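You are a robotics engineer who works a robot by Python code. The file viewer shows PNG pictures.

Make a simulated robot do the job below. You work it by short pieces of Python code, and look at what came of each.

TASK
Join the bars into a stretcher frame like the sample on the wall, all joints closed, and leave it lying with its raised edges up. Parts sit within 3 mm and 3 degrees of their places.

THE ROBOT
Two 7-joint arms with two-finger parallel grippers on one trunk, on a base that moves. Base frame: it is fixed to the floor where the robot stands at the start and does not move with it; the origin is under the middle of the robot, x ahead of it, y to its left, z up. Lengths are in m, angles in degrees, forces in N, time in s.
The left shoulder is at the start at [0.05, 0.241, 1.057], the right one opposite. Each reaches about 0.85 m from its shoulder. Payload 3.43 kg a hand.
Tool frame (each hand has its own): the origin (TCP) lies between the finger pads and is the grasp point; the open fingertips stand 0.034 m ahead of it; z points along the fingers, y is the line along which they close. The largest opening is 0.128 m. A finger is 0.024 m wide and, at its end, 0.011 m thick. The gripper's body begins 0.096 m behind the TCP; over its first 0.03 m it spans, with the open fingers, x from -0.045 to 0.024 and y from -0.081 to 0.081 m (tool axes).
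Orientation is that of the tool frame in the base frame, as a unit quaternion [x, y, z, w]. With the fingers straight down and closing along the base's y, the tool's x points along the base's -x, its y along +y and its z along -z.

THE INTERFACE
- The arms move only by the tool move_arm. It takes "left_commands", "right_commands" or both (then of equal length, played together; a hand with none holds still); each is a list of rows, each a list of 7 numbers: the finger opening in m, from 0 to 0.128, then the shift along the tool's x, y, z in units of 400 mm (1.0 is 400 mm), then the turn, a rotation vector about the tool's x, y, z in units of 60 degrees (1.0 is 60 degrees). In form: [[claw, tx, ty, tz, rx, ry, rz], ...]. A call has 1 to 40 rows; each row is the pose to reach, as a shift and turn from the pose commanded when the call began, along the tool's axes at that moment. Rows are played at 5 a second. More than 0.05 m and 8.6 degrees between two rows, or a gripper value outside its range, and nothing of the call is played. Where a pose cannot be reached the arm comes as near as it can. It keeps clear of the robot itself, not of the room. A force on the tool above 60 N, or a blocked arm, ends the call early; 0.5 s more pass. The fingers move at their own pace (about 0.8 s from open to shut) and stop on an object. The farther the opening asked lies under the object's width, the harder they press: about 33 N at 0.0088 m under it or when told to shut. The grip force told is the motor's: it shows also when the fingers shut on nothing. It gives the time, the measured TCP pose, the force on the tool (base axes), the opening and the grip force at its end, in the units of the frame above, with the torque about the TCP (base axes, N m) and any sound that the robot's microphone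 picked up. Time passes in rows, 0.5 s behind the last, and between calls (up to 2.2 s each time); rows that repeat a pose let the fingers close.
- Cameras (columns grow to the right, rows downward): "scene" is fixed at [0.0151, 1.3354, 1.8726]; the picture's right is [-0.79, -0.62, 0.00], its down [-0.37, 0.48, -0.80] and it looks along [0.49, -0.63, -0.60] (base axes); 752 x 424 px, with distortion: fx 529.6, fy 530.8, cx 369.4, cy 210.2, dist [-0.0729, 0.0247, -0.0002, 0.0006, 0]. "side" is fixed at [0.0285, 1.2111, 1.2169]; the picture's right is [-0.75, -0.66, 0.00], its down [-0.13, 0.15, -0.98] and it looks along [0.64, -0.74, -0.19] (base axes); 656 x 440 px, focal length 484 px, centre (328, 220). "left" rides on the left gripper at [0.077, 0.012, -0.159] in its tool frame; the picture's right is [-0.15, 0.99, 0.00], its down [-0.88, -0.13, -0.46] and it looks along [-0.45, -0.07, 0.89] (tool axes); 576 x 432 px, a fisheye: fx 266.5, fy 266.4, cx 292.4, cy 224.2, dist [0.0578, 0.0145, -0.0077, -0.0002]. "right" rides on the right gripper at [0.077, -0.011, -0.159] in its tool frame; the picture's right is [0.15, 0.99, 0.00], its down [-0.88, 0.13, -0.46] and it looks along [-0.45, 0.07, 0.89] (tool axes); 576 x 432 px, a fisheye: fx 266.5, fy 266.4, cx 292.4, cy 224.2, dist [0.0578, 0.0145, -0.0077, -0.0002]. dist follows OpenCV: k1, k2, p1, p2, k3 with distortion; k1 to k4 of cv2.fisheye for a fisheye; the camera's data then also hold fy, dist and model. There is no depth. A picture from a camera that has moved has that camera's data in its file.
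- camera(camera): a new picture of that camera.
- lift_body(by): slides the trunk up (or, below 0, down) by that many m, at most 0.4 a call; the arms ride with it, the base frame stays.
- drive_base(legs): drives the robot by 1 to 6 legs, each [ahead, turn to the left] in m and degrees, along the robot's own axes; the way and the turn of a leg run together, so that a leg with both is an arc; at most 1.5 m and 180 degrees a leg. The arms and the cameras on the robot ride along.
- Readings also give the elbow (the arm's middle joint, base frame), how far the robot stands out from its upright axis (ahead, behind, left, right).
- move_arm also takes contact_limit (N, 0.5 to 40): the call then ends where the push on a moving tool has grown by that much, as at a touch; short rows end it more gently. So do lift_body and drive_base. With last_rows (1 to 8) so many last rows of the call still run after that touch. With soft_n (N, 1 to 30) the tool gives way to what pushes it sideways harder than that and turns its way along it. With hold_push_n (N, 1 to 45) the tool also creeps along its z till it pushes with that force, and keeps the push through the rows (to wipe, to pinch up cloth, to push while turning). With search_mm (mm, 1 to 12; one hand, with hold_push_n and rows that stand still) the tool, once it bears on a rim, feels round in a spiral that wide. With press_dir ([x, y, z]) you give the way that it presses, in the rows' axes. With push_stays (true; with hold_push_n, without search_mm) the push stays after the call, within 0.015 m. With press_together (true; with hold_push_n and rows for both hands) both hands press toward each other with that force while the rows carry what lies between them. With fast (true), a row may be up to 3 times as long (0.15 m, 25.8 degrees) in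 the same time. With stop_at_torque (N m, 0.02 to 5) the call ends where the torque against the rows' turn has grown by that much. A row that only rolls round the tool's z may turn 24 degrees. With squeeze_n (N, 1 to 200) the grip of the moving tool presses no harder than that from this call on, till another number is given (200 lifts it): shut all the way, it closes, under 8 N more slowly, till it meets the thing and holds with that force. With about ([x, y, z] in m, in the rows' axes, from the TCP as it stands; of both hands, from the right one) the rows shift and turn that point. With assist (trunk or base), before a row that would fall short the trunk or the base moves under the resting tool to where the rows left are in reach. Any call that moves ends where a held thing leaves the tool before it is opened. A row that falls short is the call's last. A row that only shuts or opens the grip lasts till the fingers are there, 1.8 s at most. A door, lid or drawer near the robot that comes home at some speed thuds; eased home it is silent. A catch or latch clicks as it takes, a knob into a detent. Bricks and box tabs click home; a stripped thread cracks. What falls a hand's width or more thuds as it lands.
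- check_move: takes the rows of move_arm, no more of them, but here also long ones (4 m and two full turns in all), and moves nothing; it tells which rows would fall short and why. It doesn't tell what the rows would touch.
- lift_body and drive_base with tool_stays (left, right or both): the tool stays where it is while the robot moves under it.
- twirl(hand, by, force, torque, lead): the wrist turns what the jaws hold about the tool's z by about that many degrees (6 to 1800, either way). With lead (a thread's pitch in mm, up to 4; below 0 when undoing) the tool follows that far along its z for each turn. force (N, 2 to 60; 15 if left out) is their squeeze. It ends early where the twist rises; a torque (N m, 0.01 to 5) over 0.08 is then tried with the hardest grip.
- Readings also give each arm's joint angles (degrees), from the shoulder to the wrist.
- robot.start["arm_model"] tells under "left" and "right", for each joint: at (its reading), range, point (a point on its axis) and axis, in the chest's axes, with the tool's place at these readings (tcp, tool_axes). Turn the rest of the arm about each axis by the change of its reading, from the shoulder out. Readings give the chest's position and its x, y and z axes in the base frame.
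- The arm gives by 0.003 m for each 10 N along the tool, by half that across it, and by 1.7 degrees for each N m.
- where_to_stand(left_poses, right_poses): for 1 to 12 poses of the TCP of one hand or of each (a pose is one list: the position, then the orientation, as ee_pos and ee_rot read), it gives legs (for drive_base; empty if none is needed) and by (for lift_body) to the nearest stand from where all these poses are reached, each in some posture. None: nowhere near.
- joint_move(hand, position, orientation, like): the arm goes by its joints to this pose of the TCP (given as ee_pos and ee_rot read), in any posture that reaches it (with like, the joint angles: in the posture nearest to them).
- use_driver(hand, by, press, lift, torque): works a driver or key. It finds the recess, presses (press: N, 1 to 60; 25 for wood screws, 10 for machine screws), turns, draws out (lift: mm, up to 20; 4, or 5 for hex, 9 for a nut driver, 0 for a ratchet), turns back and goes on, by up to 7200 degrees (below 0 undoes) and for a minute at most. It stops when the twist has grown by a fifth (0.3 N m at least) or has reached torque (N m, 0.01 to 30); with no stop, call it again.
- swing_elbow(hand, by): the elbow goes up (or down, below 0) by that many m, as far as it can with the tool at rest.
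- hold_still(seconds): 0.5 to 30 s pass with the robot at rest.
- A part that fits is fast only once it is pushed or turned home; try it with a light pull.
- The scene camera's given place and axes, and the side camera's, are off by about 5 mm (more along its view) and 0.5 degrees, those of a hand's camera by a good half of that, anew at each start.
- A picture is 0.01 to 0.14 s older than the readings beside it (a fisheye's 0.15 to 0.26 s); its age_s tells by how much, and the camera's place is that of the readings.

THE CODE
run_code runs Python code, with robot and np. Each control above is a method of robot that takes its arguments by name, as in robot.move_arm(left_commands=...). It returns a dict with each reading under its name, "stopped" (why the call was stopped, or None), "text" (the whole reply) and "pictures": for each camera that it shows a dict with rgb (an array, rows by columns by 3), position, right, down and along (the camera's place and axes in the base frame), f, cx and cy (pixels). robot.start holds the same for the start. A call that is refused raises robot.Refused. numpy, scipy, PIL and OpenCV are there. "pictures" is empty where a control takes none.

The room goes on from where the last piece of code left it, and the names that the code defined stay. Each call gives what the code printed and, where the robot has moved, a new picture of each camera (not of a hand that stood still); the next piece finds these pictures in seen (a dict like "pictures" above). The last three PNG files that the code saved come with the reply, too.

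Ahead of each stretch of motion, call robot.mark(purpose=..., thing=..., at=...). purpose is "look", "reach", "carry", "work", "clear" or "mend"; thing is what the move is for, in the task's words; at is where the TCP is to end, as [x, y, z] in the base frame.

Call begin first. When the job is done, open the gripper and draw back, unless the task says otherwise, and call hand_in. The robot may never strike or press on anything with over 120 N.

Request:
begin()

```text
The code runs in /workdir/runs/start0.
time_s: 0.0
left_ee_pos: [0.23, 0.2941, 1.1215]
left_ee_rot: [0.0, 1.0, 0.0, 0.001]
left_wrist_force: [0.0, 1.1, -0.2]
left_ft_torque: [0.0, 0.02, -0.01]
left_width: 0.1279
left_grasp_force: 0.1
left_joint angles: [14.9, 128.5, 32.1, 116.8, -31.7, 106.3, -137.4]
left_elbow: [0.0154, 0.4776, 1.2564]
right_ee_pos: [0.4396, -0.0292, 1.1997]
right_ee_rot: [-0.001, 1.0, 0.001, 0.001]
right_wrist_force: [0.5, -0.2, 0.4]
right_ft_torque: [0.0, -0.01, -0.01]
right_width: 0.1283
right_grasp_force: 0.1
right_joint angles: [140.9, -1.3, -107.6, 42.8, 138.7, -115.2, 47.4]
right_elbow: [0.2472, -0.2092, 1.2947]
trunk travel left (down, up): [-0.229, 0.172]
robot x, y, heading: [-0.0026, -0.0004, 0.1]
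stands out: [0.487, 0.28, 0.552, 0.295]
chest position: [-0.0007, 0.0004, 1.0579]
chest axes: [[1.0, 0.0, 0.0], [0.0, 1.0, 0.0], [0.0, 0.0, 1.0]]
at 0 s; pictures: scene, right, left, side
```

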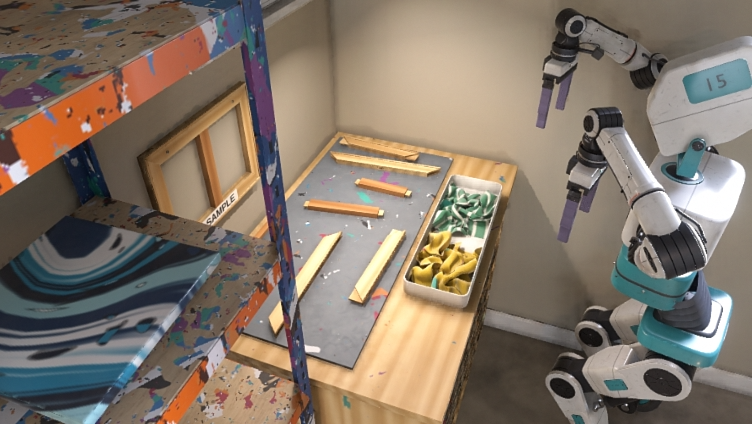

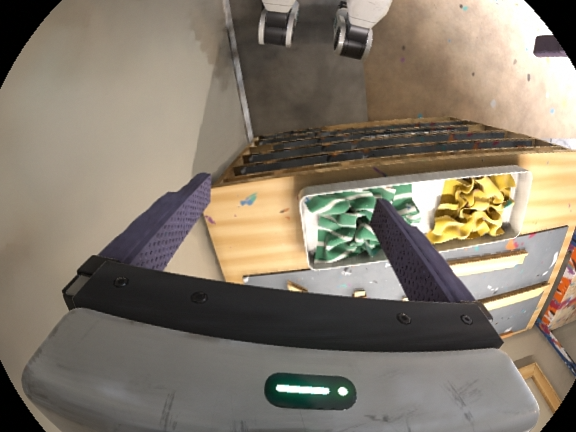

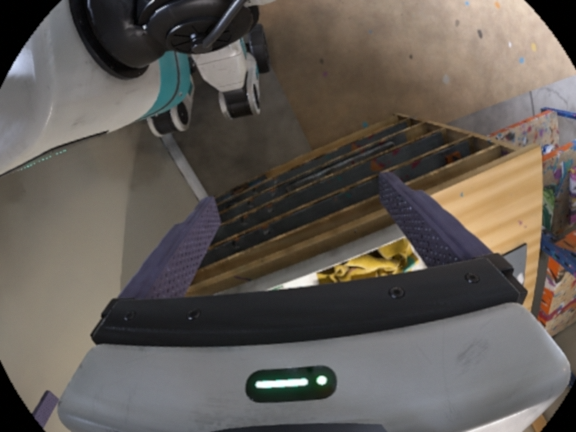

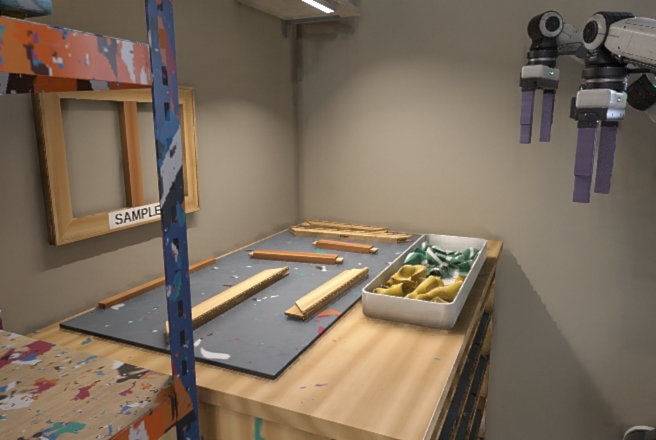

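```python
import cv2, os
from PIL import Image
print(robot.start.keys())
P=robot.start['pictures']
for k,v in P.items():
    print(k,{a:(b if a!='rgb' else b.shape) for a,b in v.items()})
def crop(img,box,s,name):
    x0,y0,x1,y1=box
    im=Image.fromarray(img[y0:y1,x0:x1]).resize(((x1-x0)*s,(y1-y0)*s),Image.LANCZOS); im.save(name)
crop(P['scene']['rgb'],(230,110,530,380),4,'a.png')
crop(P['side']['rgb'],(40,200,510,400),3,'b.png')
crop(P['scene']['rgb'],(120,60,290,250),5,'c.png')
print(robot.start['arm_model'])
print(os.listdir('.'))
```

```text
dict_keys(['stopped', 'text', 'time_s', 'left_ee_pos', 'left_ee_rot', 'left_wrist_force', 'left_ft_torque', 'left_width', 'left_grasp_force', 'left_joint angles', 'left_elbow', 'right_ee_pos', 'right_ee_rot', 'right_wrist_force', 'right_ft_torque', 'right_width', 'right_grasp_force', 'right_joint angles', 'right_elbow', 'trunk travel left (down, up)', 'robot x, y, heading', 'stands out', 'chest position', 'chest axes', 'pictures', 'arm_model'])
scene {'position': array([0.0151, 1.3354, 1.8726]), 'right': array([-0.7871, -0.6168,  0.    ]), 'down': array([-0.3723,  0.4751, -0.7973]), 'along': array([ 0.4917, -0.6275, -0.6036]), 'f': 529.6, 'cx': 369.4, 'cy': 210.2, 'fy': 530.8, 'dist': array([-0.0729,  0.0247, -0.0002,  0.0006,  0.    ]), 'model': 'radial', 'age_s': 0.027, 'rgb': (424, 752, 3)}
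right {'position': array([ 0.3625, -0.0406,  1.3589]), 'right': array([-1.455e-01,  9.893e-01,  2.000e-04]), 'down': array([0.8795, 0.1294, 0.4578]), 'along': array([ 0.4529,  0.0668, -0.889 ]), 'f': 266.5, 'cx': 292.4, 'cy': 224.2, 'fy': 266.4, 'dist': array([ 0.0578,  0.0145, -0.0077, -0.0002]), 'model': 'fisheye', 'age_s': 0.221, 'rgb': (432, 576, 3)}
left {'position': array([0.1514, 0.3059, 1.2796]), 'right': array([1.460e-01, 9.893e-01, 2.000e-04]), 'down': array([ 0.8801, -0.13  ,  0.4567]), 'along': array([ 0.4517, -0.0665, -0.8896]), 'f': 266.5, 'cx': 292.4, 'cy': 224.2, 'fy': 266.4, 'dist': array([ 0.0578,  0.0145, -0.0077, -0.0002]), 'model': 'fisheye', 'age_s': 0.205, 'rgb': (432, 576, 3)}
side {'position': array([0.0285, 1.2111, 1.2169]), 'right': array([-0.754 , -0.6569,  0.    ]), 'down': array([-0.1275,  0.1463, -0.981 ]), 'along': array([ 0.6444, -0.7397, -0.1941]), 'f': 484.0, 'cx': 328.0, 'cy': 220.0, 'age_s': 0.039, 'rgb': (440, 656, 3)}
{'left': {'at': [14.94, 128.46, 32.15, 116.85, -31.69, 106.33, -137.43], 'range': [[-66.0, 170.0], [-23.0, 147.0], [-147.0, 147.0], [2.0, 144.0], [-164.0, 164.0], [-115.0, 115.0], [-172.0, 172.0]], 'point': [[0.05, 0.1768, 0.0], [0.05, 0.2412, 0.0], [0.0351, 0.314, 0.0559], [0.0145, 0.4773, 0.1987], [0.0859, 0.4259, 0.2422], [0.23, 0.2936, 0.2998], [0.2301, 0.2935, 0.2448]], 'axis': [[0.0, -1.0, 0.0], [0.9662, 0.0, 0.2578], [0.1604, -0.783, -0.601], [0.6851, 0.5267, -0.5033], [-0.7064, 0.6489, -0.2825], [0.6764, 0.7366, 0.0007], [-0.0015, 0.0005, 1.0]], 'slides': [False, False, False, False, False, False, False], 'tcp': [0.2303, 0.2934, 0.0638], 'tool_axes': [[-1.0, -0.0002, -0.0015], [-0.0002, 1.0, -0.0005], [0.0015, -0.0005, -1.0]]}, 'right': {'at': [140.88, -1.33, -107.62, 42.82, 138.74, -115.17, 47.35], 'range': [[-66.0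, 170.0], [-23.0, 147.0], [-147.0, 147.0], [2.0, 144.0], [-164.0, 164.0], [-115.0, 115.0], [-172.0, 172.0]], 'point': [[0.05, -0.1767, 0.0], [0.05, -0.2411, 0.0], [0.1087, -0.239, 0.0721], [0.25, -0.2149, 0.2363], [0.3141, -0.1648, 0.2909], [0.4392, -0.0292, 0.3781], [0.4393, -0.0291, 0.3231]], 'axis': [[0.0, -1.0, 0.0], [0.7758, 0.0, -0.631], [0.6308, 0.0232, 0.7756], [-0.7438, 0.3027, 0.5959], [0.6129, 0.6646, 0.4274], [0.735, -0.6781, 0.0004], [0.002, 0.0015, -1.0]], 'slides': [False, False, False, False, False, False, False], 'tcp': [0.4396, -0.0288, 0.1421], 'tool_axes': [[-1.0, 0.0008, -0.002], [0.0008, 1.0, 0.0015], [0.002, 0.0015, -1.0]]}}
['now.json', '.link', '.new', 'a.png', '.mark', 'c.png', '.shown', 'printed.txt', 'pics', 'b.png']
at 0 s; pictures: a.png, b.png, c.png
```

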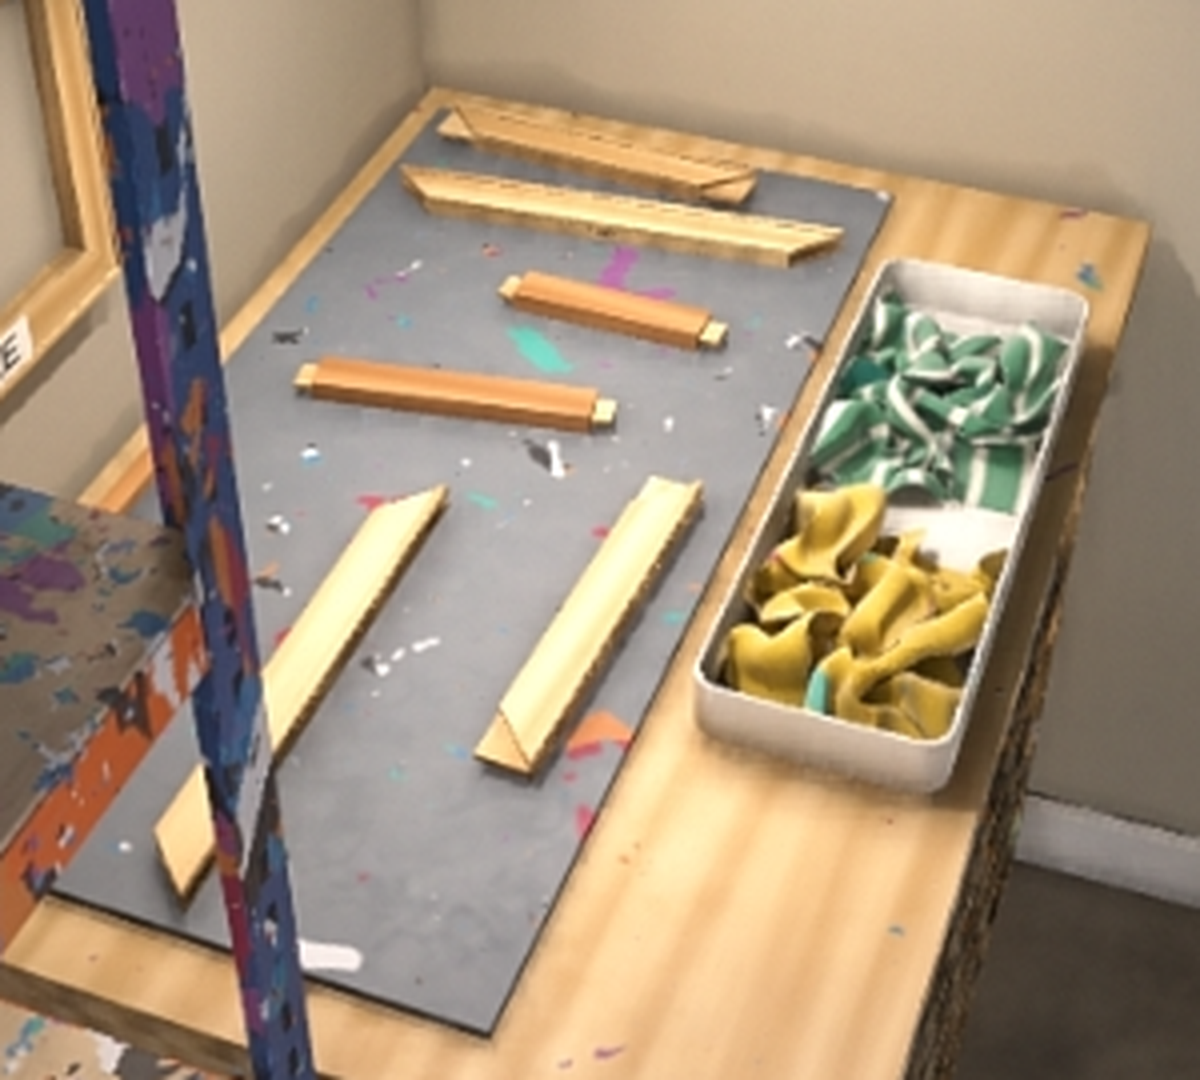

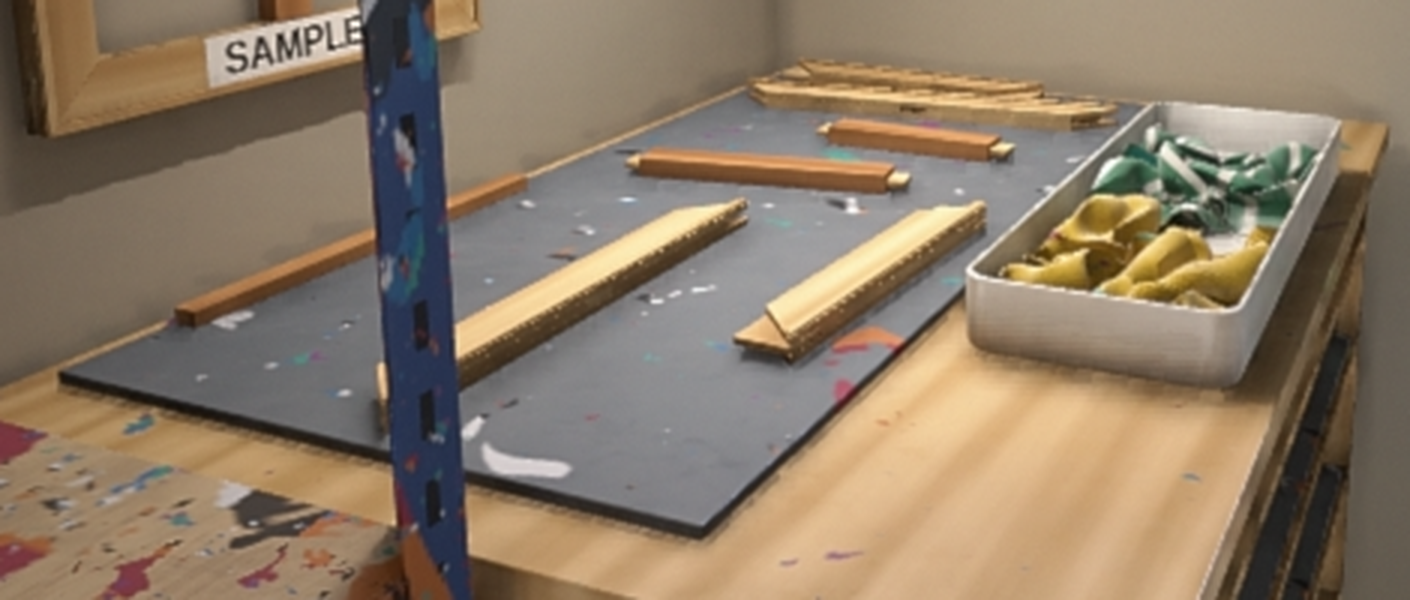

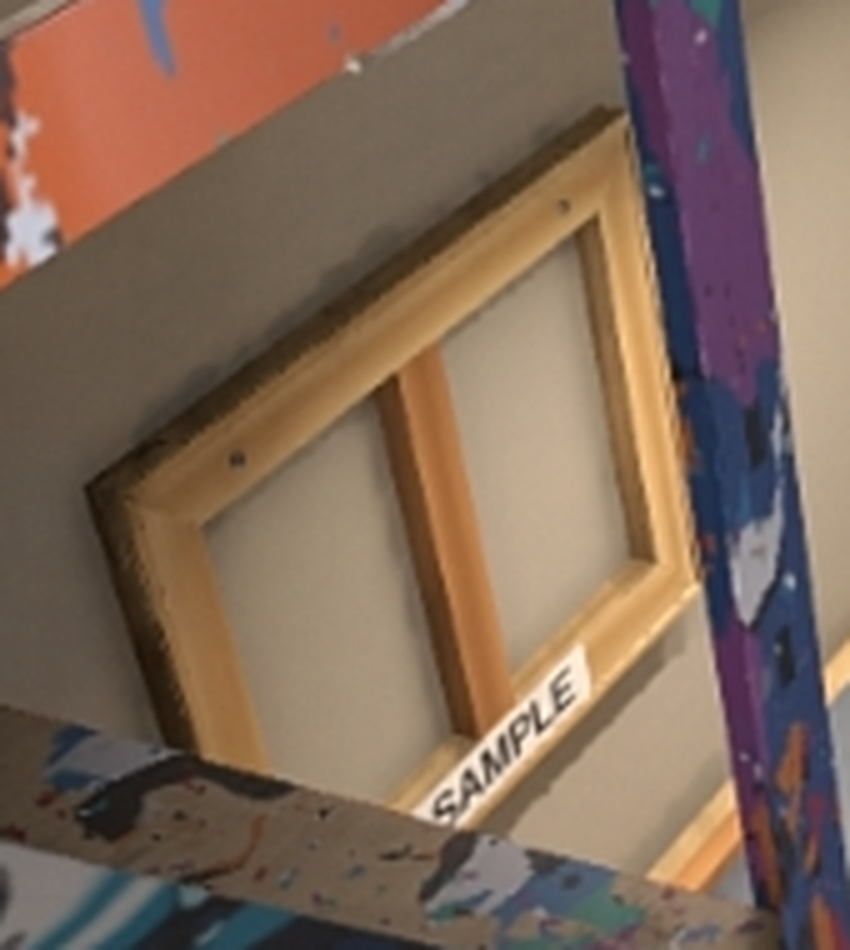

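```python
def Rm(c): return np.array([c['right'],c['down'],c['along']])
def Kd(c):
    K=np.array([[c['f'],0,c['cx']],[0,c.get('fy',c['f']),c['cy']],[0,0,1.]])
    return K,np.array(c.get('dist',np.zeros(5)),float)
def proj(c,X):
    X=np.atleast_2d(np.array(X,float)); Q=(X-c['position'])@Rm(c).T
    K,d=Kd(c)
    if c.get('model')=='fisheye':
        r=np.hypot(Q[:,0],Q[:,1]); th=np.arctan2(r,Q[:,2])
        td=th*(1+d[0]*th**2+d[1]*th**4+d[2]*th**6+d[3]*th**8)
        x=Q[:,0]/np.maximum(r,1e-9)*td; y=Q[:,1]/np.maximum(r,1e-9)*td
    else:
        a=Q[:,0]/Q[:,2]; b=Q[:,1]/Q[:,2]; r2=a*a+b*b
        s=1+d[0]*r2+d[1]*r2**2+d[4]*r2**3
        x=a*s+2*d[2]*a*b+d[3]*(r2+2*a*a); y=b*s+d[2]*(r2+2*b*b)+2*d[3]*a*b
    return np.stack([K[0,0]*x+K[0,2],K[1,1]*y+K[1,2]],1)
def ray(c,uv):
    K,d=Kd(c); uv=np.array(uv,float)
    if c.get('model')=='fisheye':
        x=(uv[0]-K[0,2])/K[0,0]; y=(uv[1]-K[1,2])/K[1,1]; td=np.hypot(x,y); th=td
        for _ in range(30): th=td/(1+d[0]*th**2+d[1]*th**4+d[2]*th**6+d[3]*th**8)
        v=np.array([np.sin(th)*x/td,np.sin(th)*y/td,np.cos(th)])
    else:
        p=cv2.undistortPoints(uv.reshape(1,1,2),K,d).ravel(); v=np.array([p[0],p[1],1])
    v=Rm(c).T@v; return v/np.linalg.norm(v)
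def onz(c,uv,z):
    v=ray(c,uv); return c['position']+v*(z-c['position'][2])/v[2]
def tri(*obs):
    A=np.zeros((3,3)); b=np.zeros(3)
    for c,uv in obs:
        v=ray(c,uv); M=np.eye(3)-np.outer(v,v); A+=M; b+=M@c['position']
    X=np.linalg.solve(A,b)
    return X,[np.round(proj(c,X)[0]-uv,1) for c,uv in obs]
S=P['scene'];D=P['side']
sa=lambda u,v:(230+(u+.5)/4-.5,110+(v+.5)/4-.5)
sb=lambda u,v:(40+(u+.5)/3-.5,200+(v+.5)/3-.5)
np.set_printoptions(precision=4,suppress=True)
for n,a,b in [('mat near',(490,1030),(703,527)),('white',(328,957),(525,465)),('white2',(553,458),(851,205)),('w3',(309,453),(628,199)),('w4',(669,424),(959,191)),('tenon',(606,408),(900,178)),('tablecorner',(1150,224),(1388,124)),('w5',(124,846),(344,392)),('w6',(426,645),(701,290))]:
    print(n,tri((S,sa(*a)),(D,sb(*b))))
def ortho(c,z,xr,yr,res,name=None,grid=0.05):
    xs=np.arange(xr[1],xr[0],-res); ys=np.arange(yr[1],yr[0],-res)
    X,Y=np.meshgrid(xs,ys,indexing='ij')
    uv=proj(c,np.stack([X.ravel(),Y.ravel(),np.full(X.size,z)],1)).astype(np.float32)
    im=cv2.remap(c['rgb'],uv[:,0].reshape(X.shape),uv[:,1].reshape(X.shape),cv2.INTER_CUBIC)
    im=np.ascontiguousarray(im)
    if grid:
        ov=im.copy()
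        for x in np.arange(np.ceil(xr[0]/grid)*grid,xr[1],grid):
            r=int(round((xr[1]-x)/res)); cv2.line(ov,(0,r),(im.shape[1],r),(0,255,255),1)
        for y in np.arange(np.ceil(yr[0]/grid)*grid,yr[1],grid):
            r=int(round((yr[1]-y)/res)); cv2.line(ov,(r,0),(r,im.shape[0]),(0,255,255),1)
        im=cv2.addWeighted(im,0.75,ov,0.25,0)
        for x in np.arange(np.ceil(xr[0]/grid)*grid,xr[1],grid):
            r=int(round((xr[1]-x)/res)); cv2.putText(im,'%.2f'%x,(0,r-2),0,0.4,(255,0,0),1)
        for y in np.arange(np.ceil(yr[0]/grid)*grid,yr[1],grid):
            r=int(round((yr[1]-y)/res)); cv2.putText(im,'%.2f'%y,(r+1,12),0,0.4,(255,0,0),1)
    if name: Image.fromarray(im).save(name)
    return im
```

```text
mat near (array([0.5045, 0.7788, 0.8638]), [array([-1.1,  0.4]), array([ 1.8, -0.4])])
white (array([0.6077, 0.8041, 0.8719]), [array([-1.6,  0.8]), array([ 2.7, -0.8])])
white2 (array([0.7946, 0.3487, 0.8675]), [array([-0.1,  0.1]), array([ 0.2, -0. ])])
w3 (array([0.9441, 0.4602, 0.8686]), [array([-0.3,  0.1]), array([ 0.4, -0.1])])
w4 (array([0.7488, 0.262 , 0.8692]), [array([-0.1,  0.1]), array([ 0.2, -0. ])])
tenon (array([0.7936, 0.2851, 0.8773]), [array([-0.4,  0.1]), array([ 0.5, -0. ])])
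tablecorner (array([ 0.5849, -0.2537,  0.8593]), [array([0.5, 0.1]), array([-0.6,  0. ])])
w5 (array([0.7649, 0.8174, 0.8696]), [array([-0.8,  0.5]), array([ 1.3, -0.4])])
w6 (array([0.7376, 0.5652, 0.8678]), [array([-1. ,  0.3]), array([ 1.4, -0.3])])
at 0 s; pictures: none, as the robot has not moved
```

```python
ims=[robot.camera(camera='scene')['pictures']['scene'] for i in range(8)]
S=dict(ims[0]); S['rgb']=np.mean([i['rgb'] for i in ims],0).round().astype(np.uint8)
ims=[robot.camera(camera='side')['pictures']['side'] for i in range(8)]
D=dict(ims[0]); D['rgb']=np.mean([i['rgb'] for i in ims],0).round().astype(np.uint8)
ortho(S,0.886,(0.25,1.35),(-0.35,1.05),0.001,'a.png',0.1)
crop(S['rgb'],(320,125,460,230),9,'b.png')
crop(D['rgb'],(230,210,430,330),7,'c.png')
```

```text
at 0 s; pictures: a.png, b.png, c.png
```

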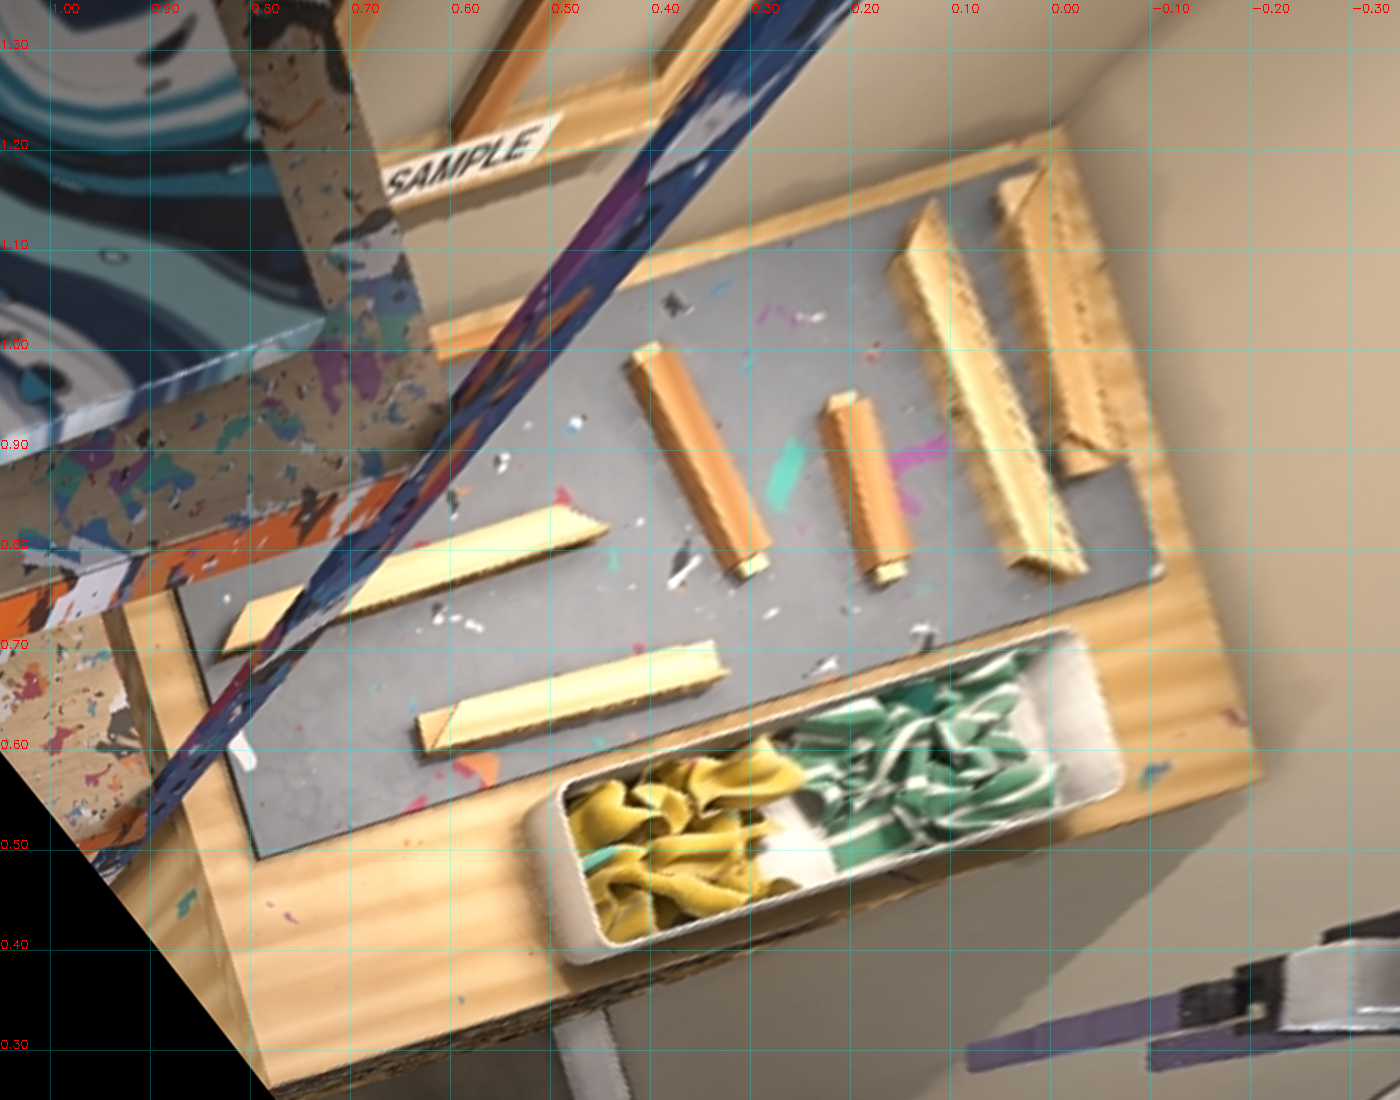

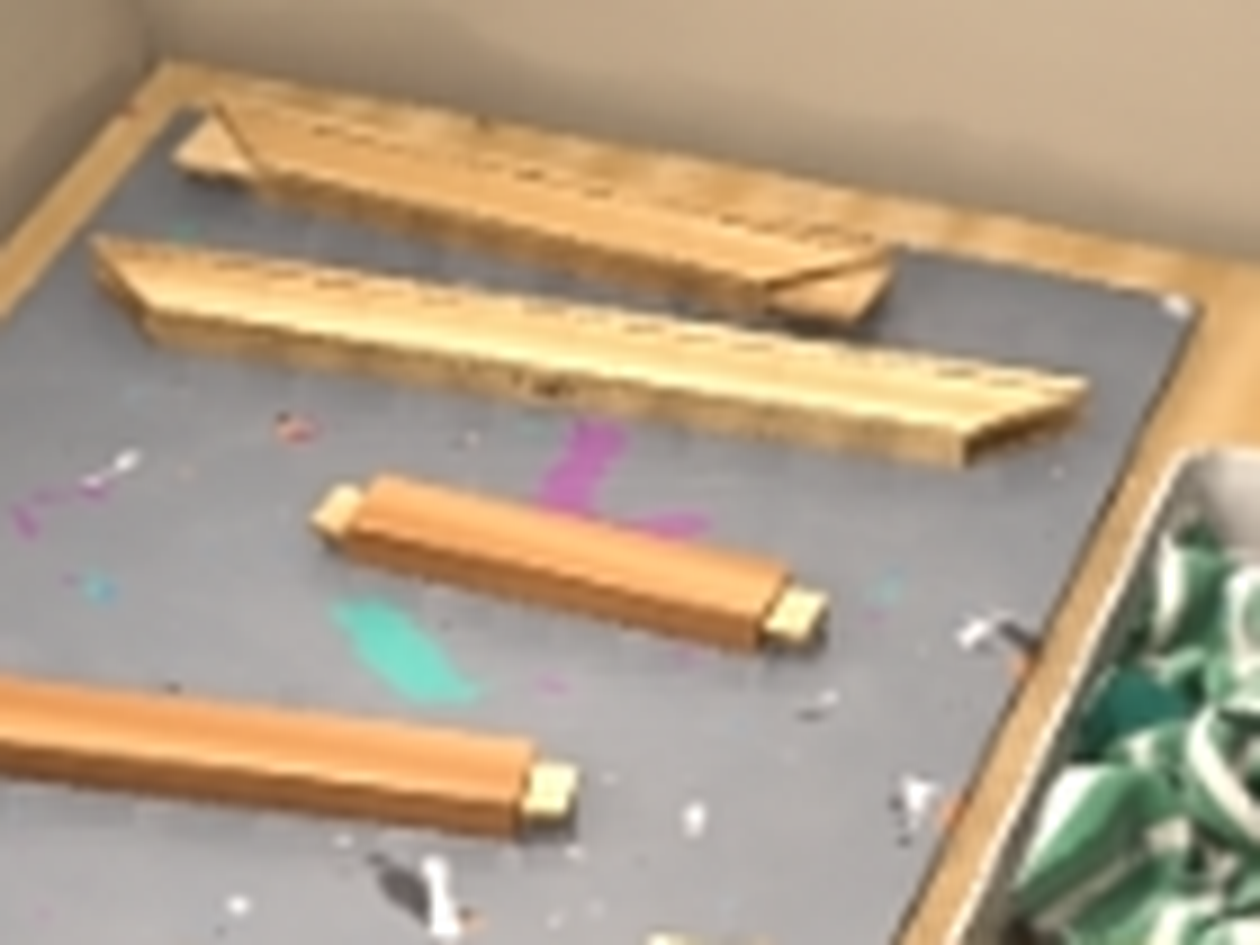

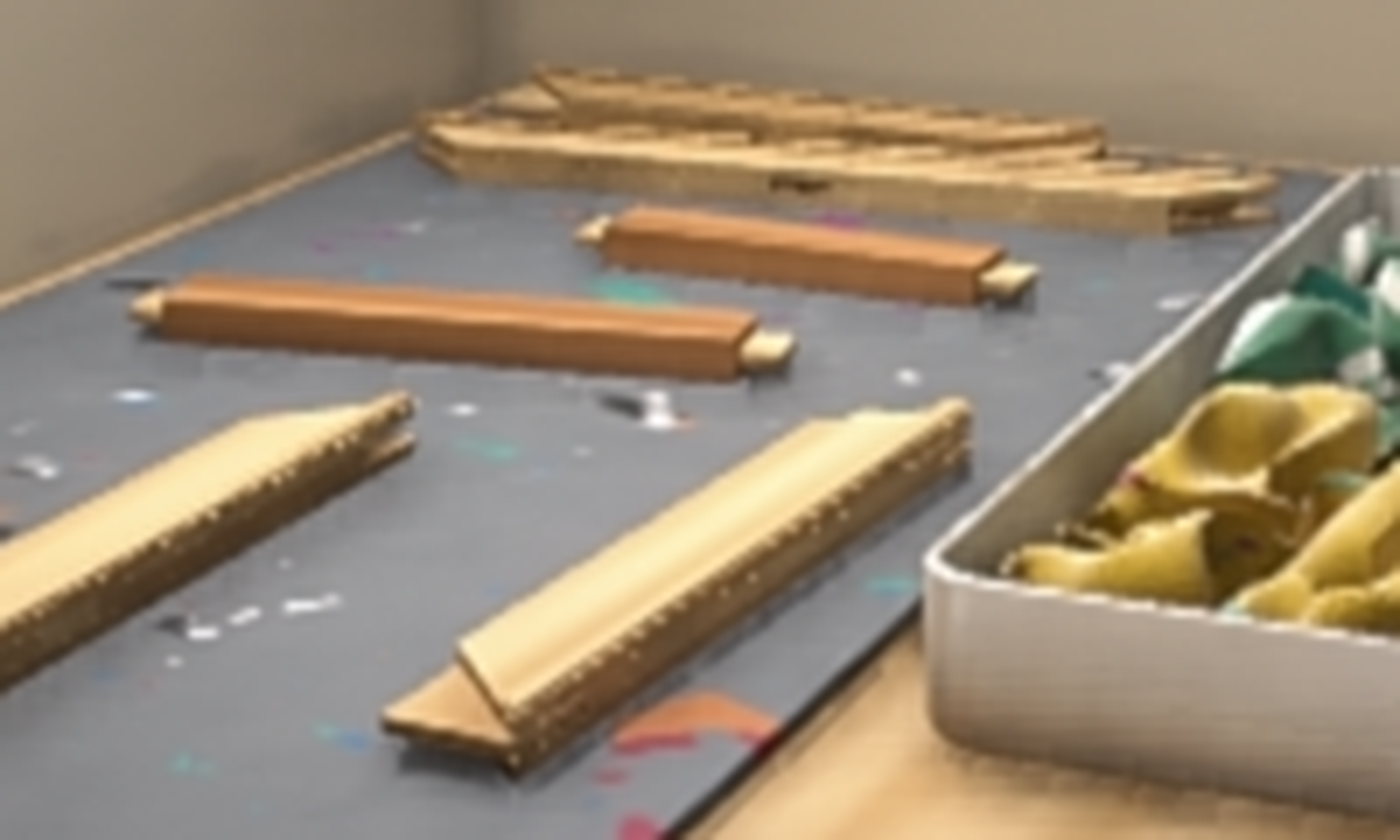

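```python
zm=0.868
a=onz(S,sa(490,1030),zm); b=onz(S,sa(891,193),zm); c_=onz(S,sa(442,106),zm)
print(a,b,c_,np.degrees(np.arctan2(-(a-b)[0],(a-b)[1])),np.degrees(np.arctan2((c_-b)[1],(c_-b)[0])),np.linalg.norm(a-b),np.linalg.norm(c_-b))
TH=np.radians(17.6)
def setT(th):
    global TH,RT
    TH=th; RT=np.array([[np.cos(th),-np.sin(th),0],[np.sin(th),np.cos(th),0],[0,0,1]])
setT(TH)
toT=lambda X:np.array(X)@RT
toB=lambda U:np.array(U)@RT.T
print(toT(a),toT(b),toT(c_))
print('mat far left',toT(onz(D,sb(58,374),zm)),'near left',toT(onz(D,sb(703,527),zm)))
print('fence',toT(onz(D,sb(193,327),zm)),toT(onz(D,sb(175,322),zm)),toT(onz(D,sb(528,188),zm)))
print('table',toT(onz(S,sa(1150,224),.862)),toT(onz(S,sa(434,87),.862)))
def orthoT(c,z,ur,vr,res,name=None,grid=0.05,al=0.25):
    us=np.arange(ur[1],ur[0],-res); vs=np.arange(vr[1],vr[0],-res)
    X,Y=np.meshgrid(us,vs,indexing='ij')
    uv=proj(c,toB(np.stack([X.ravel(),Y.ravel(),np.full(X.size,z)],1))).astype(np.float32)
    im=np.ascontiguousarray(cv2.remap(c['rgb'],uv[:,0].reshape(X.shape),uv[:,1].reshape(X.shape),cv2.INTER_CUBIC))
    if grid:
        ov=im.copy()
        gu=np.arange(np.ceil(ur[0]/grid)*grid,ur[1],grid); gv=np.arange(np.ceil(vr[0]/grid)*grid,vr[1],grid)
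        for x in gu:
            r=int(round((ur[1]-x)/res)); cv2.line(ov,(0,r),(im.shape[1],r),(0,255,255),1)
        for y in gv:
            r=int(round((vr[1]-y)/res)); cv2.line(ov,(r,0),(r,im.shape[0]),(0,255,255),1)
        im=cv2.addWeighted(im,1-al,ov,al,0)
        for x in gu:
            r=int(round((ur[1]-x)/res)); cv2.putText(im,'%.2f'%x,(0,r-2),0,0.4,(255,0,0),1)
        for y in gv:
            r=int(round((vr[1]-y)/res)); cv2.putText(im,'%.2f'%y,(r+1,12),0,0.4,(255,0,0),1)
    if name: Image.fromarray(im).save(name)
    return im
orthoT(S,0.886,(0.45,1.25),(-0.45,0.75),0.001,'a.png',0.05)
# wall corner, floor line
print('corner',toT(tri((S,(335,118)),(D,(300,205)))[0]))
print('skirting',toT(onz(S,(485,325),0)),toT(onz(S,(575,350),0)))
R_=P['right']
print('skirt R',toT(onz(R_,(234,20),0)),toT(onz(R_,(252,130),0)))
print('tray',toT(tri((S,sa(940,745)),(D,sb(1235,312)))[0]),toT(tri((S,sa(1085,300)),(D,sb(1340,118)))[0]))
crop(S['rgb'],(0,0,752,424),2,'b.png');crop(D['rgb'],(0,0,656,440),2,'c.png')
```

```text
[0.5011 0.7789 0.868 ] [ 0.7901 -0.1409  0.868 ] [ 1.214  -0.0113  0.868 ] 17.44450322304374 17.006189901346744 0.9641388252023528 0.4432255718460341
[0.7132 0.5909 0.868 ] [ 0.7105 -0.3732  0.868 ] [ 1.1537 -0.3778  0.868 ]
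mat far left [1.1536 0.595  0.868 ] near left [0.7143 0.5985 0.868 ]
fence [1.1409 0.5083 0.868 ] [1.1587 0.5065 0.868 ] [1.1372 0.1586 0.868 ]
table [ 0.4823 -0.414   0.862 ] [ 1.1804 -0.42    0.862 ]
corner [ 1.1807 -0.4043  0.9287]
skirting [ 0.4837 -0.4196 -0.    ] [ 0.0822 -0.4132  0.    ]
skirt R [-0.0866 -0.3581  0.    ] [ 0.4657 -0.3753  0.    ]
tray [0.5164 0.3229 0.9084] [ 0.5105 -0.1975  0.9114]
at 0 s; pictures: a.png, b.png, c.png
```

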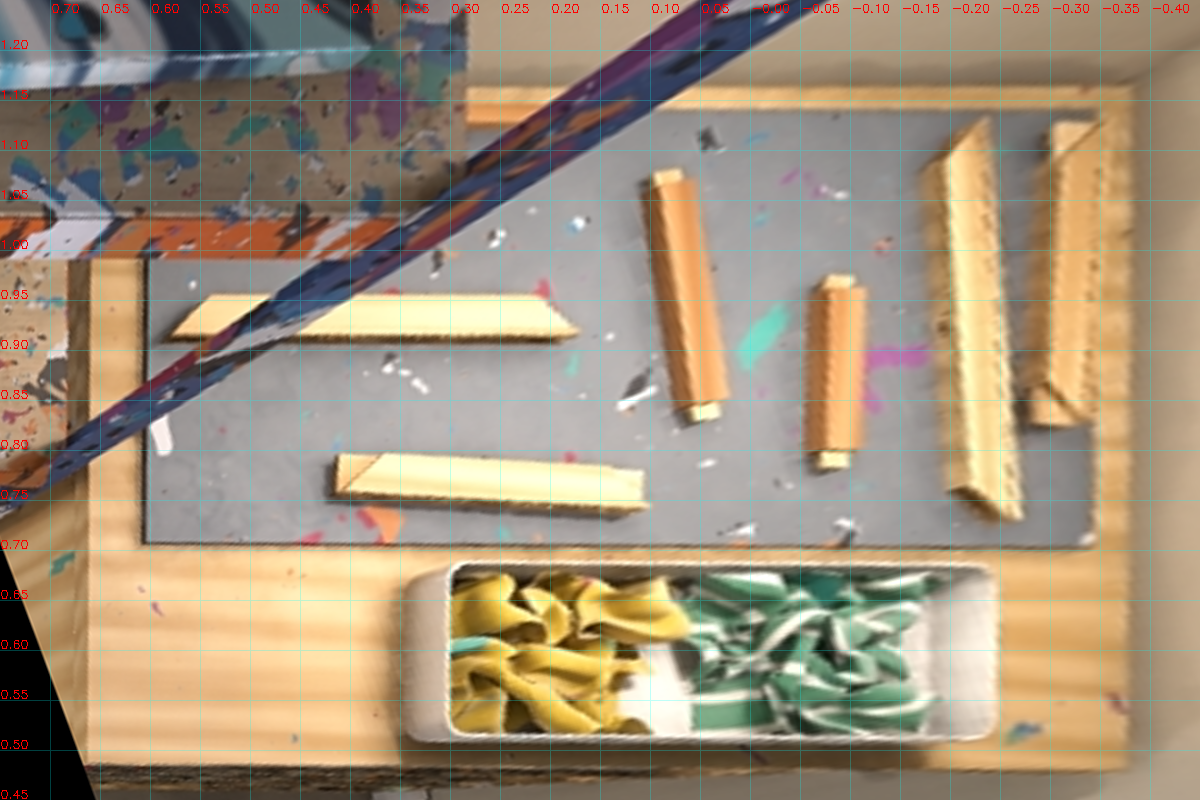

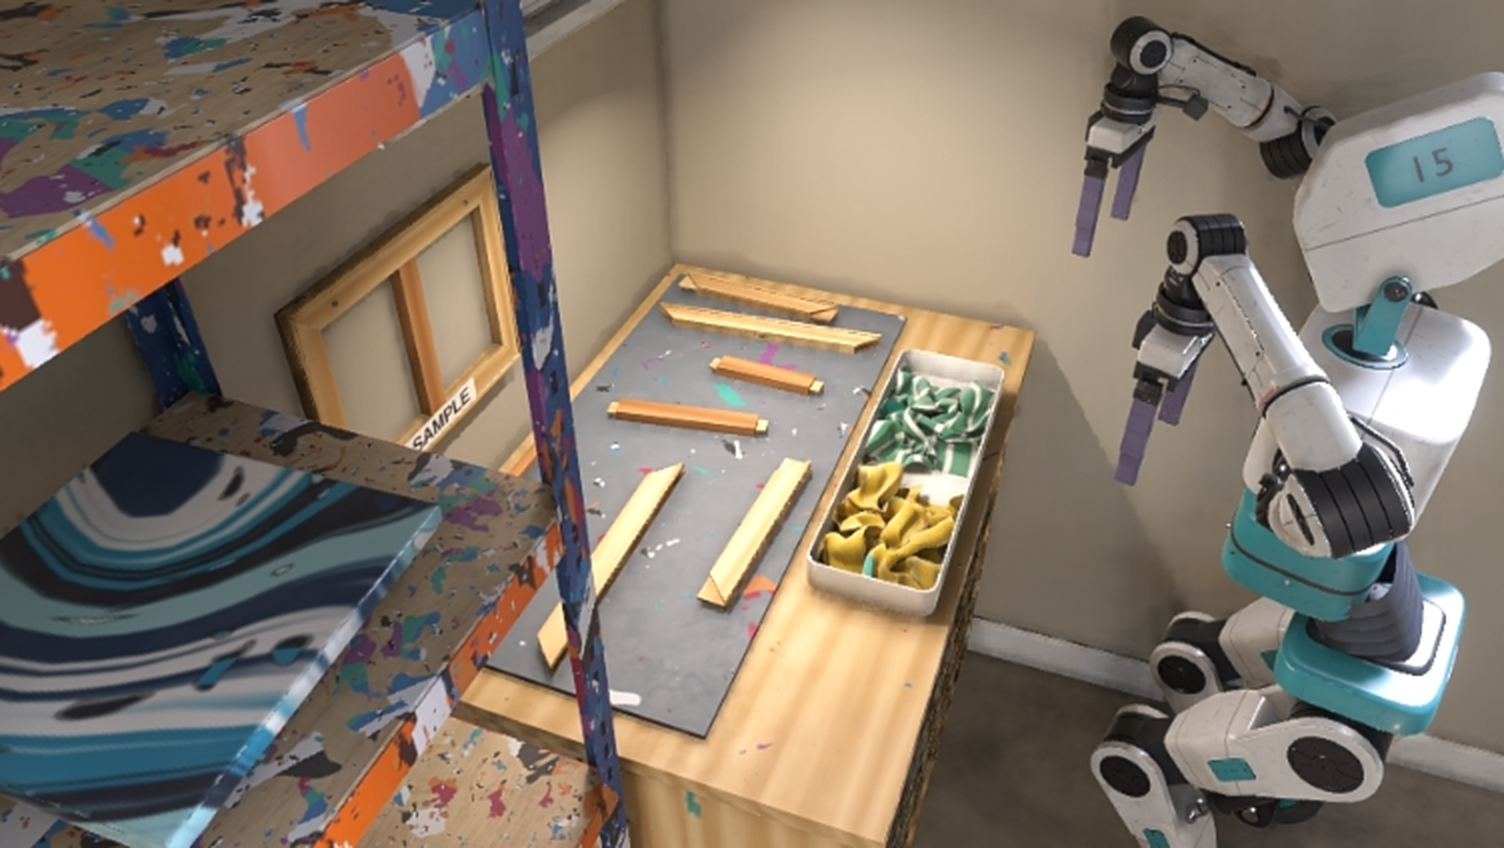

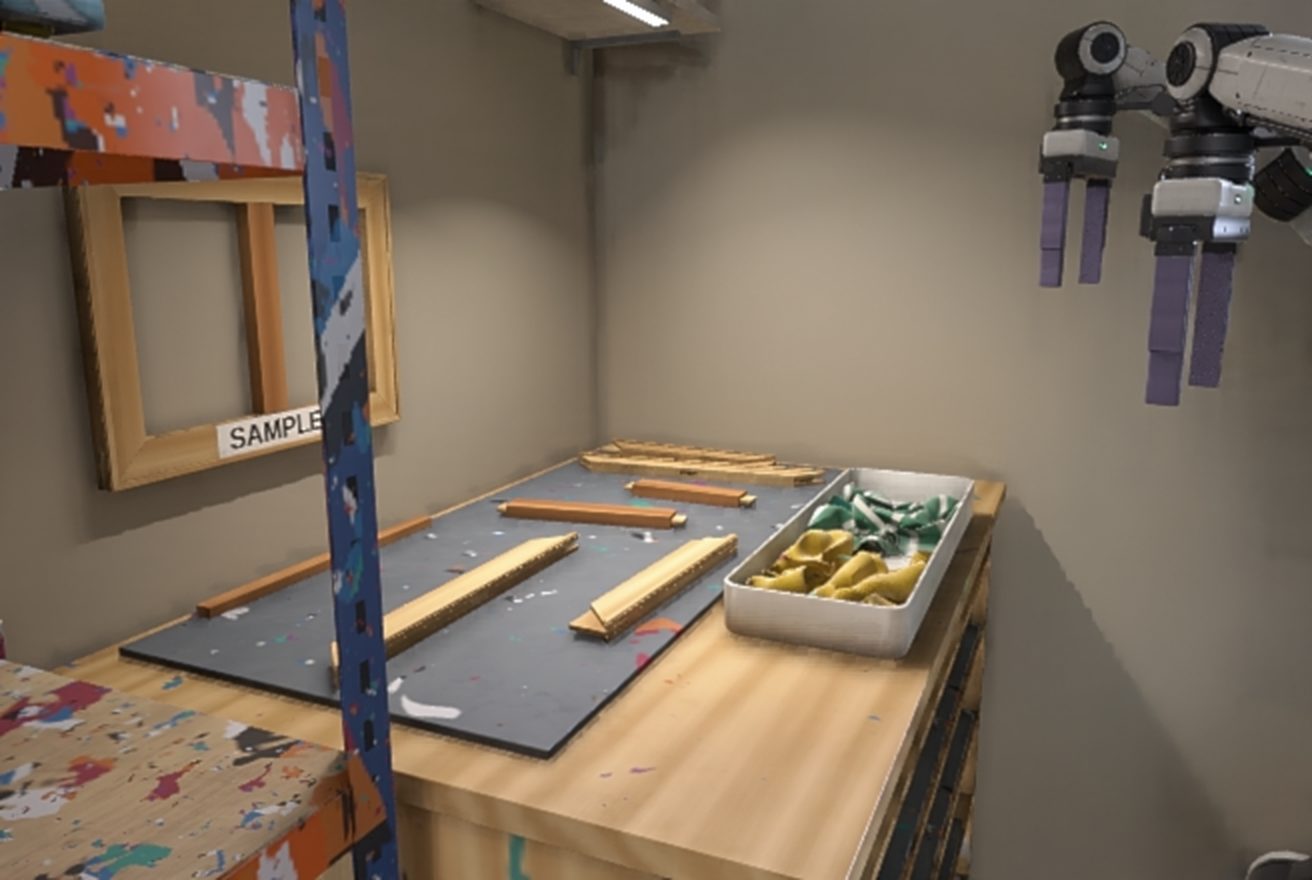

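```python
from scipy.spatial.transform import Rotation as Ro, Slerp
crop(S['rgb'],(520,220,752,424),5,'a.png')
crop(P['right']['rgb'],(180,0,480,200),4,'b.png')
crop(P['left']['rgb'],(60,0,360,200),4,'c.png')
R0=np.array([[-1,0,0],[0,1,0],[0,0,-1.]])
def ori(yaw,tilt):
    # bench frame; yaw of hand (0: closing along v), tilt>0: fingers point toward yaw direction
    return RT@Ro.from_euler('z',yaw,degrees=True).as_matrix()@Ro.from_euler('y',-tilt,degrees=True).as_matrix()@R0
def pose(U,yaw,tilt): return list(toB(U))+list(Ro.from_matrix(ori(yaw,tilt)).as_quat())
print(ori(0,30).T@RT)
def endstand(legs,x=-0.0026,y=-0.0004,h=0.1):
    h=np.radians(h)
    for a,t in legs:
        t=np.radians(t)
        if abs(t)<1e-6: x+=a*np.cos(h);y+=a*np.sin(h)
        else:
            r=a/t; x+=r*(np.sin(h+t)-np.sin(h)); y+=-r*(np.cos(h+t)-np.cos(h)); h+=t
    return toT([x,y,0])[:2],np.degrees(h-TH)
for nm,kw in [('L1',dict(left_poses=[pose([.935,.375,.905],-90,0)])),('fence',dict(left_poses=[pose([1.115,.333,.905],-90,0)])),('fenceR',dict(right_poses=[pose([1.115,.333,.905],90,0)])),('1.0',dict(left_poses=[pose([1.0,.333,.905],-90,0)])),('1.05',dict(left_poses=[pose([1.05,.333,.905],-90,0)])),
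   ('S2',dict(right_poses=[pose([.98,-.32,.9],0,35)])),('both',dict(left_poses=[pose([.935,.375,.905],-90,0)],right_poses=[pose([.98,-.32,.9],0,35)])),('both2',dict(left_poses=[pose([.86,.375,.905],-90,0)],right_poses=[pose([.86,-.1,.9],0,0)]))]:
    r=robot.where_to_stand(**kw)
    print(nm,r)
    try: print(endstand(r['legs']))
    except Exception as e: print(e)
```

```text
[[-0.866 -0.    -0.5  ]
 [-0.     1.     0.   ]
 [ 0.5    0.    -0.866]]
L1 {'stopped': None, 'text': 'legs: [[0.0, 78.7], [0.3824, 0.0], [0.0, -138.7]]\nby: 0.1', 'legs': [[0.0, 78.7], [0.3824, 0.0], [0.0, -138.7]], 'by': 0.1, 'pictures': {}}
(array([0.1816, 0.3355]), np.float64(-77.5))
fence {'stopped': None, 'text': 'legs: None\nby: None', 'legs': None, 'by': None, 'pictures': {}}
'NoneType' object is not iterable
fenceR {'stopped': None, 'text': 'legs: None\nby: None', 'legs': None, 'by': None, 'pictures': {}}
'NoneType' object is not iterable
1.0 {'stopped': None, 'text': 'legs: [[0.0, 78.7], [0.3824, 0.0], [0.0, -138.7]]\nby: 0.1', 'legs': [[0.0, 78.7], [0.3824, 0.0], [0.0, -138.7]], 'by': 0.1, 'pictures': {}}
(array([0.1816, 0.3355]), np.float64(-77.5))
1.05 {'stopped': None, 'text': 'legs: None\nby: None', 'legs': None, 'by': None, 'pictures': {}}
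'NoneType' object is not iterable
S2 {'stopped': None, 'text': 'legs: [[0.15, 0.0], [0.0, 60.0]]\nby: 0.0', 'legs': [[0.15, 0.0], [0.0, 60.0]], 'by': 0.0, 'pictures': {}}
(array([ 0.1405, -0.0447]), np.float64(42.49999999999999))
both {'stopped': None, 'text': 'legs: None\nby: None', 'legs': None, 'by': None, 'pictures': {}}
'NoneType' object is not iterable
both2 {'stopped': None, 'text': 'legs: None\nby: None', 'legs': None, 'by': None, 'pictures': {}}
'NoneType' object is not iterable
at 0 s; pictures: scene, side, a.png, b.png, c.png
```

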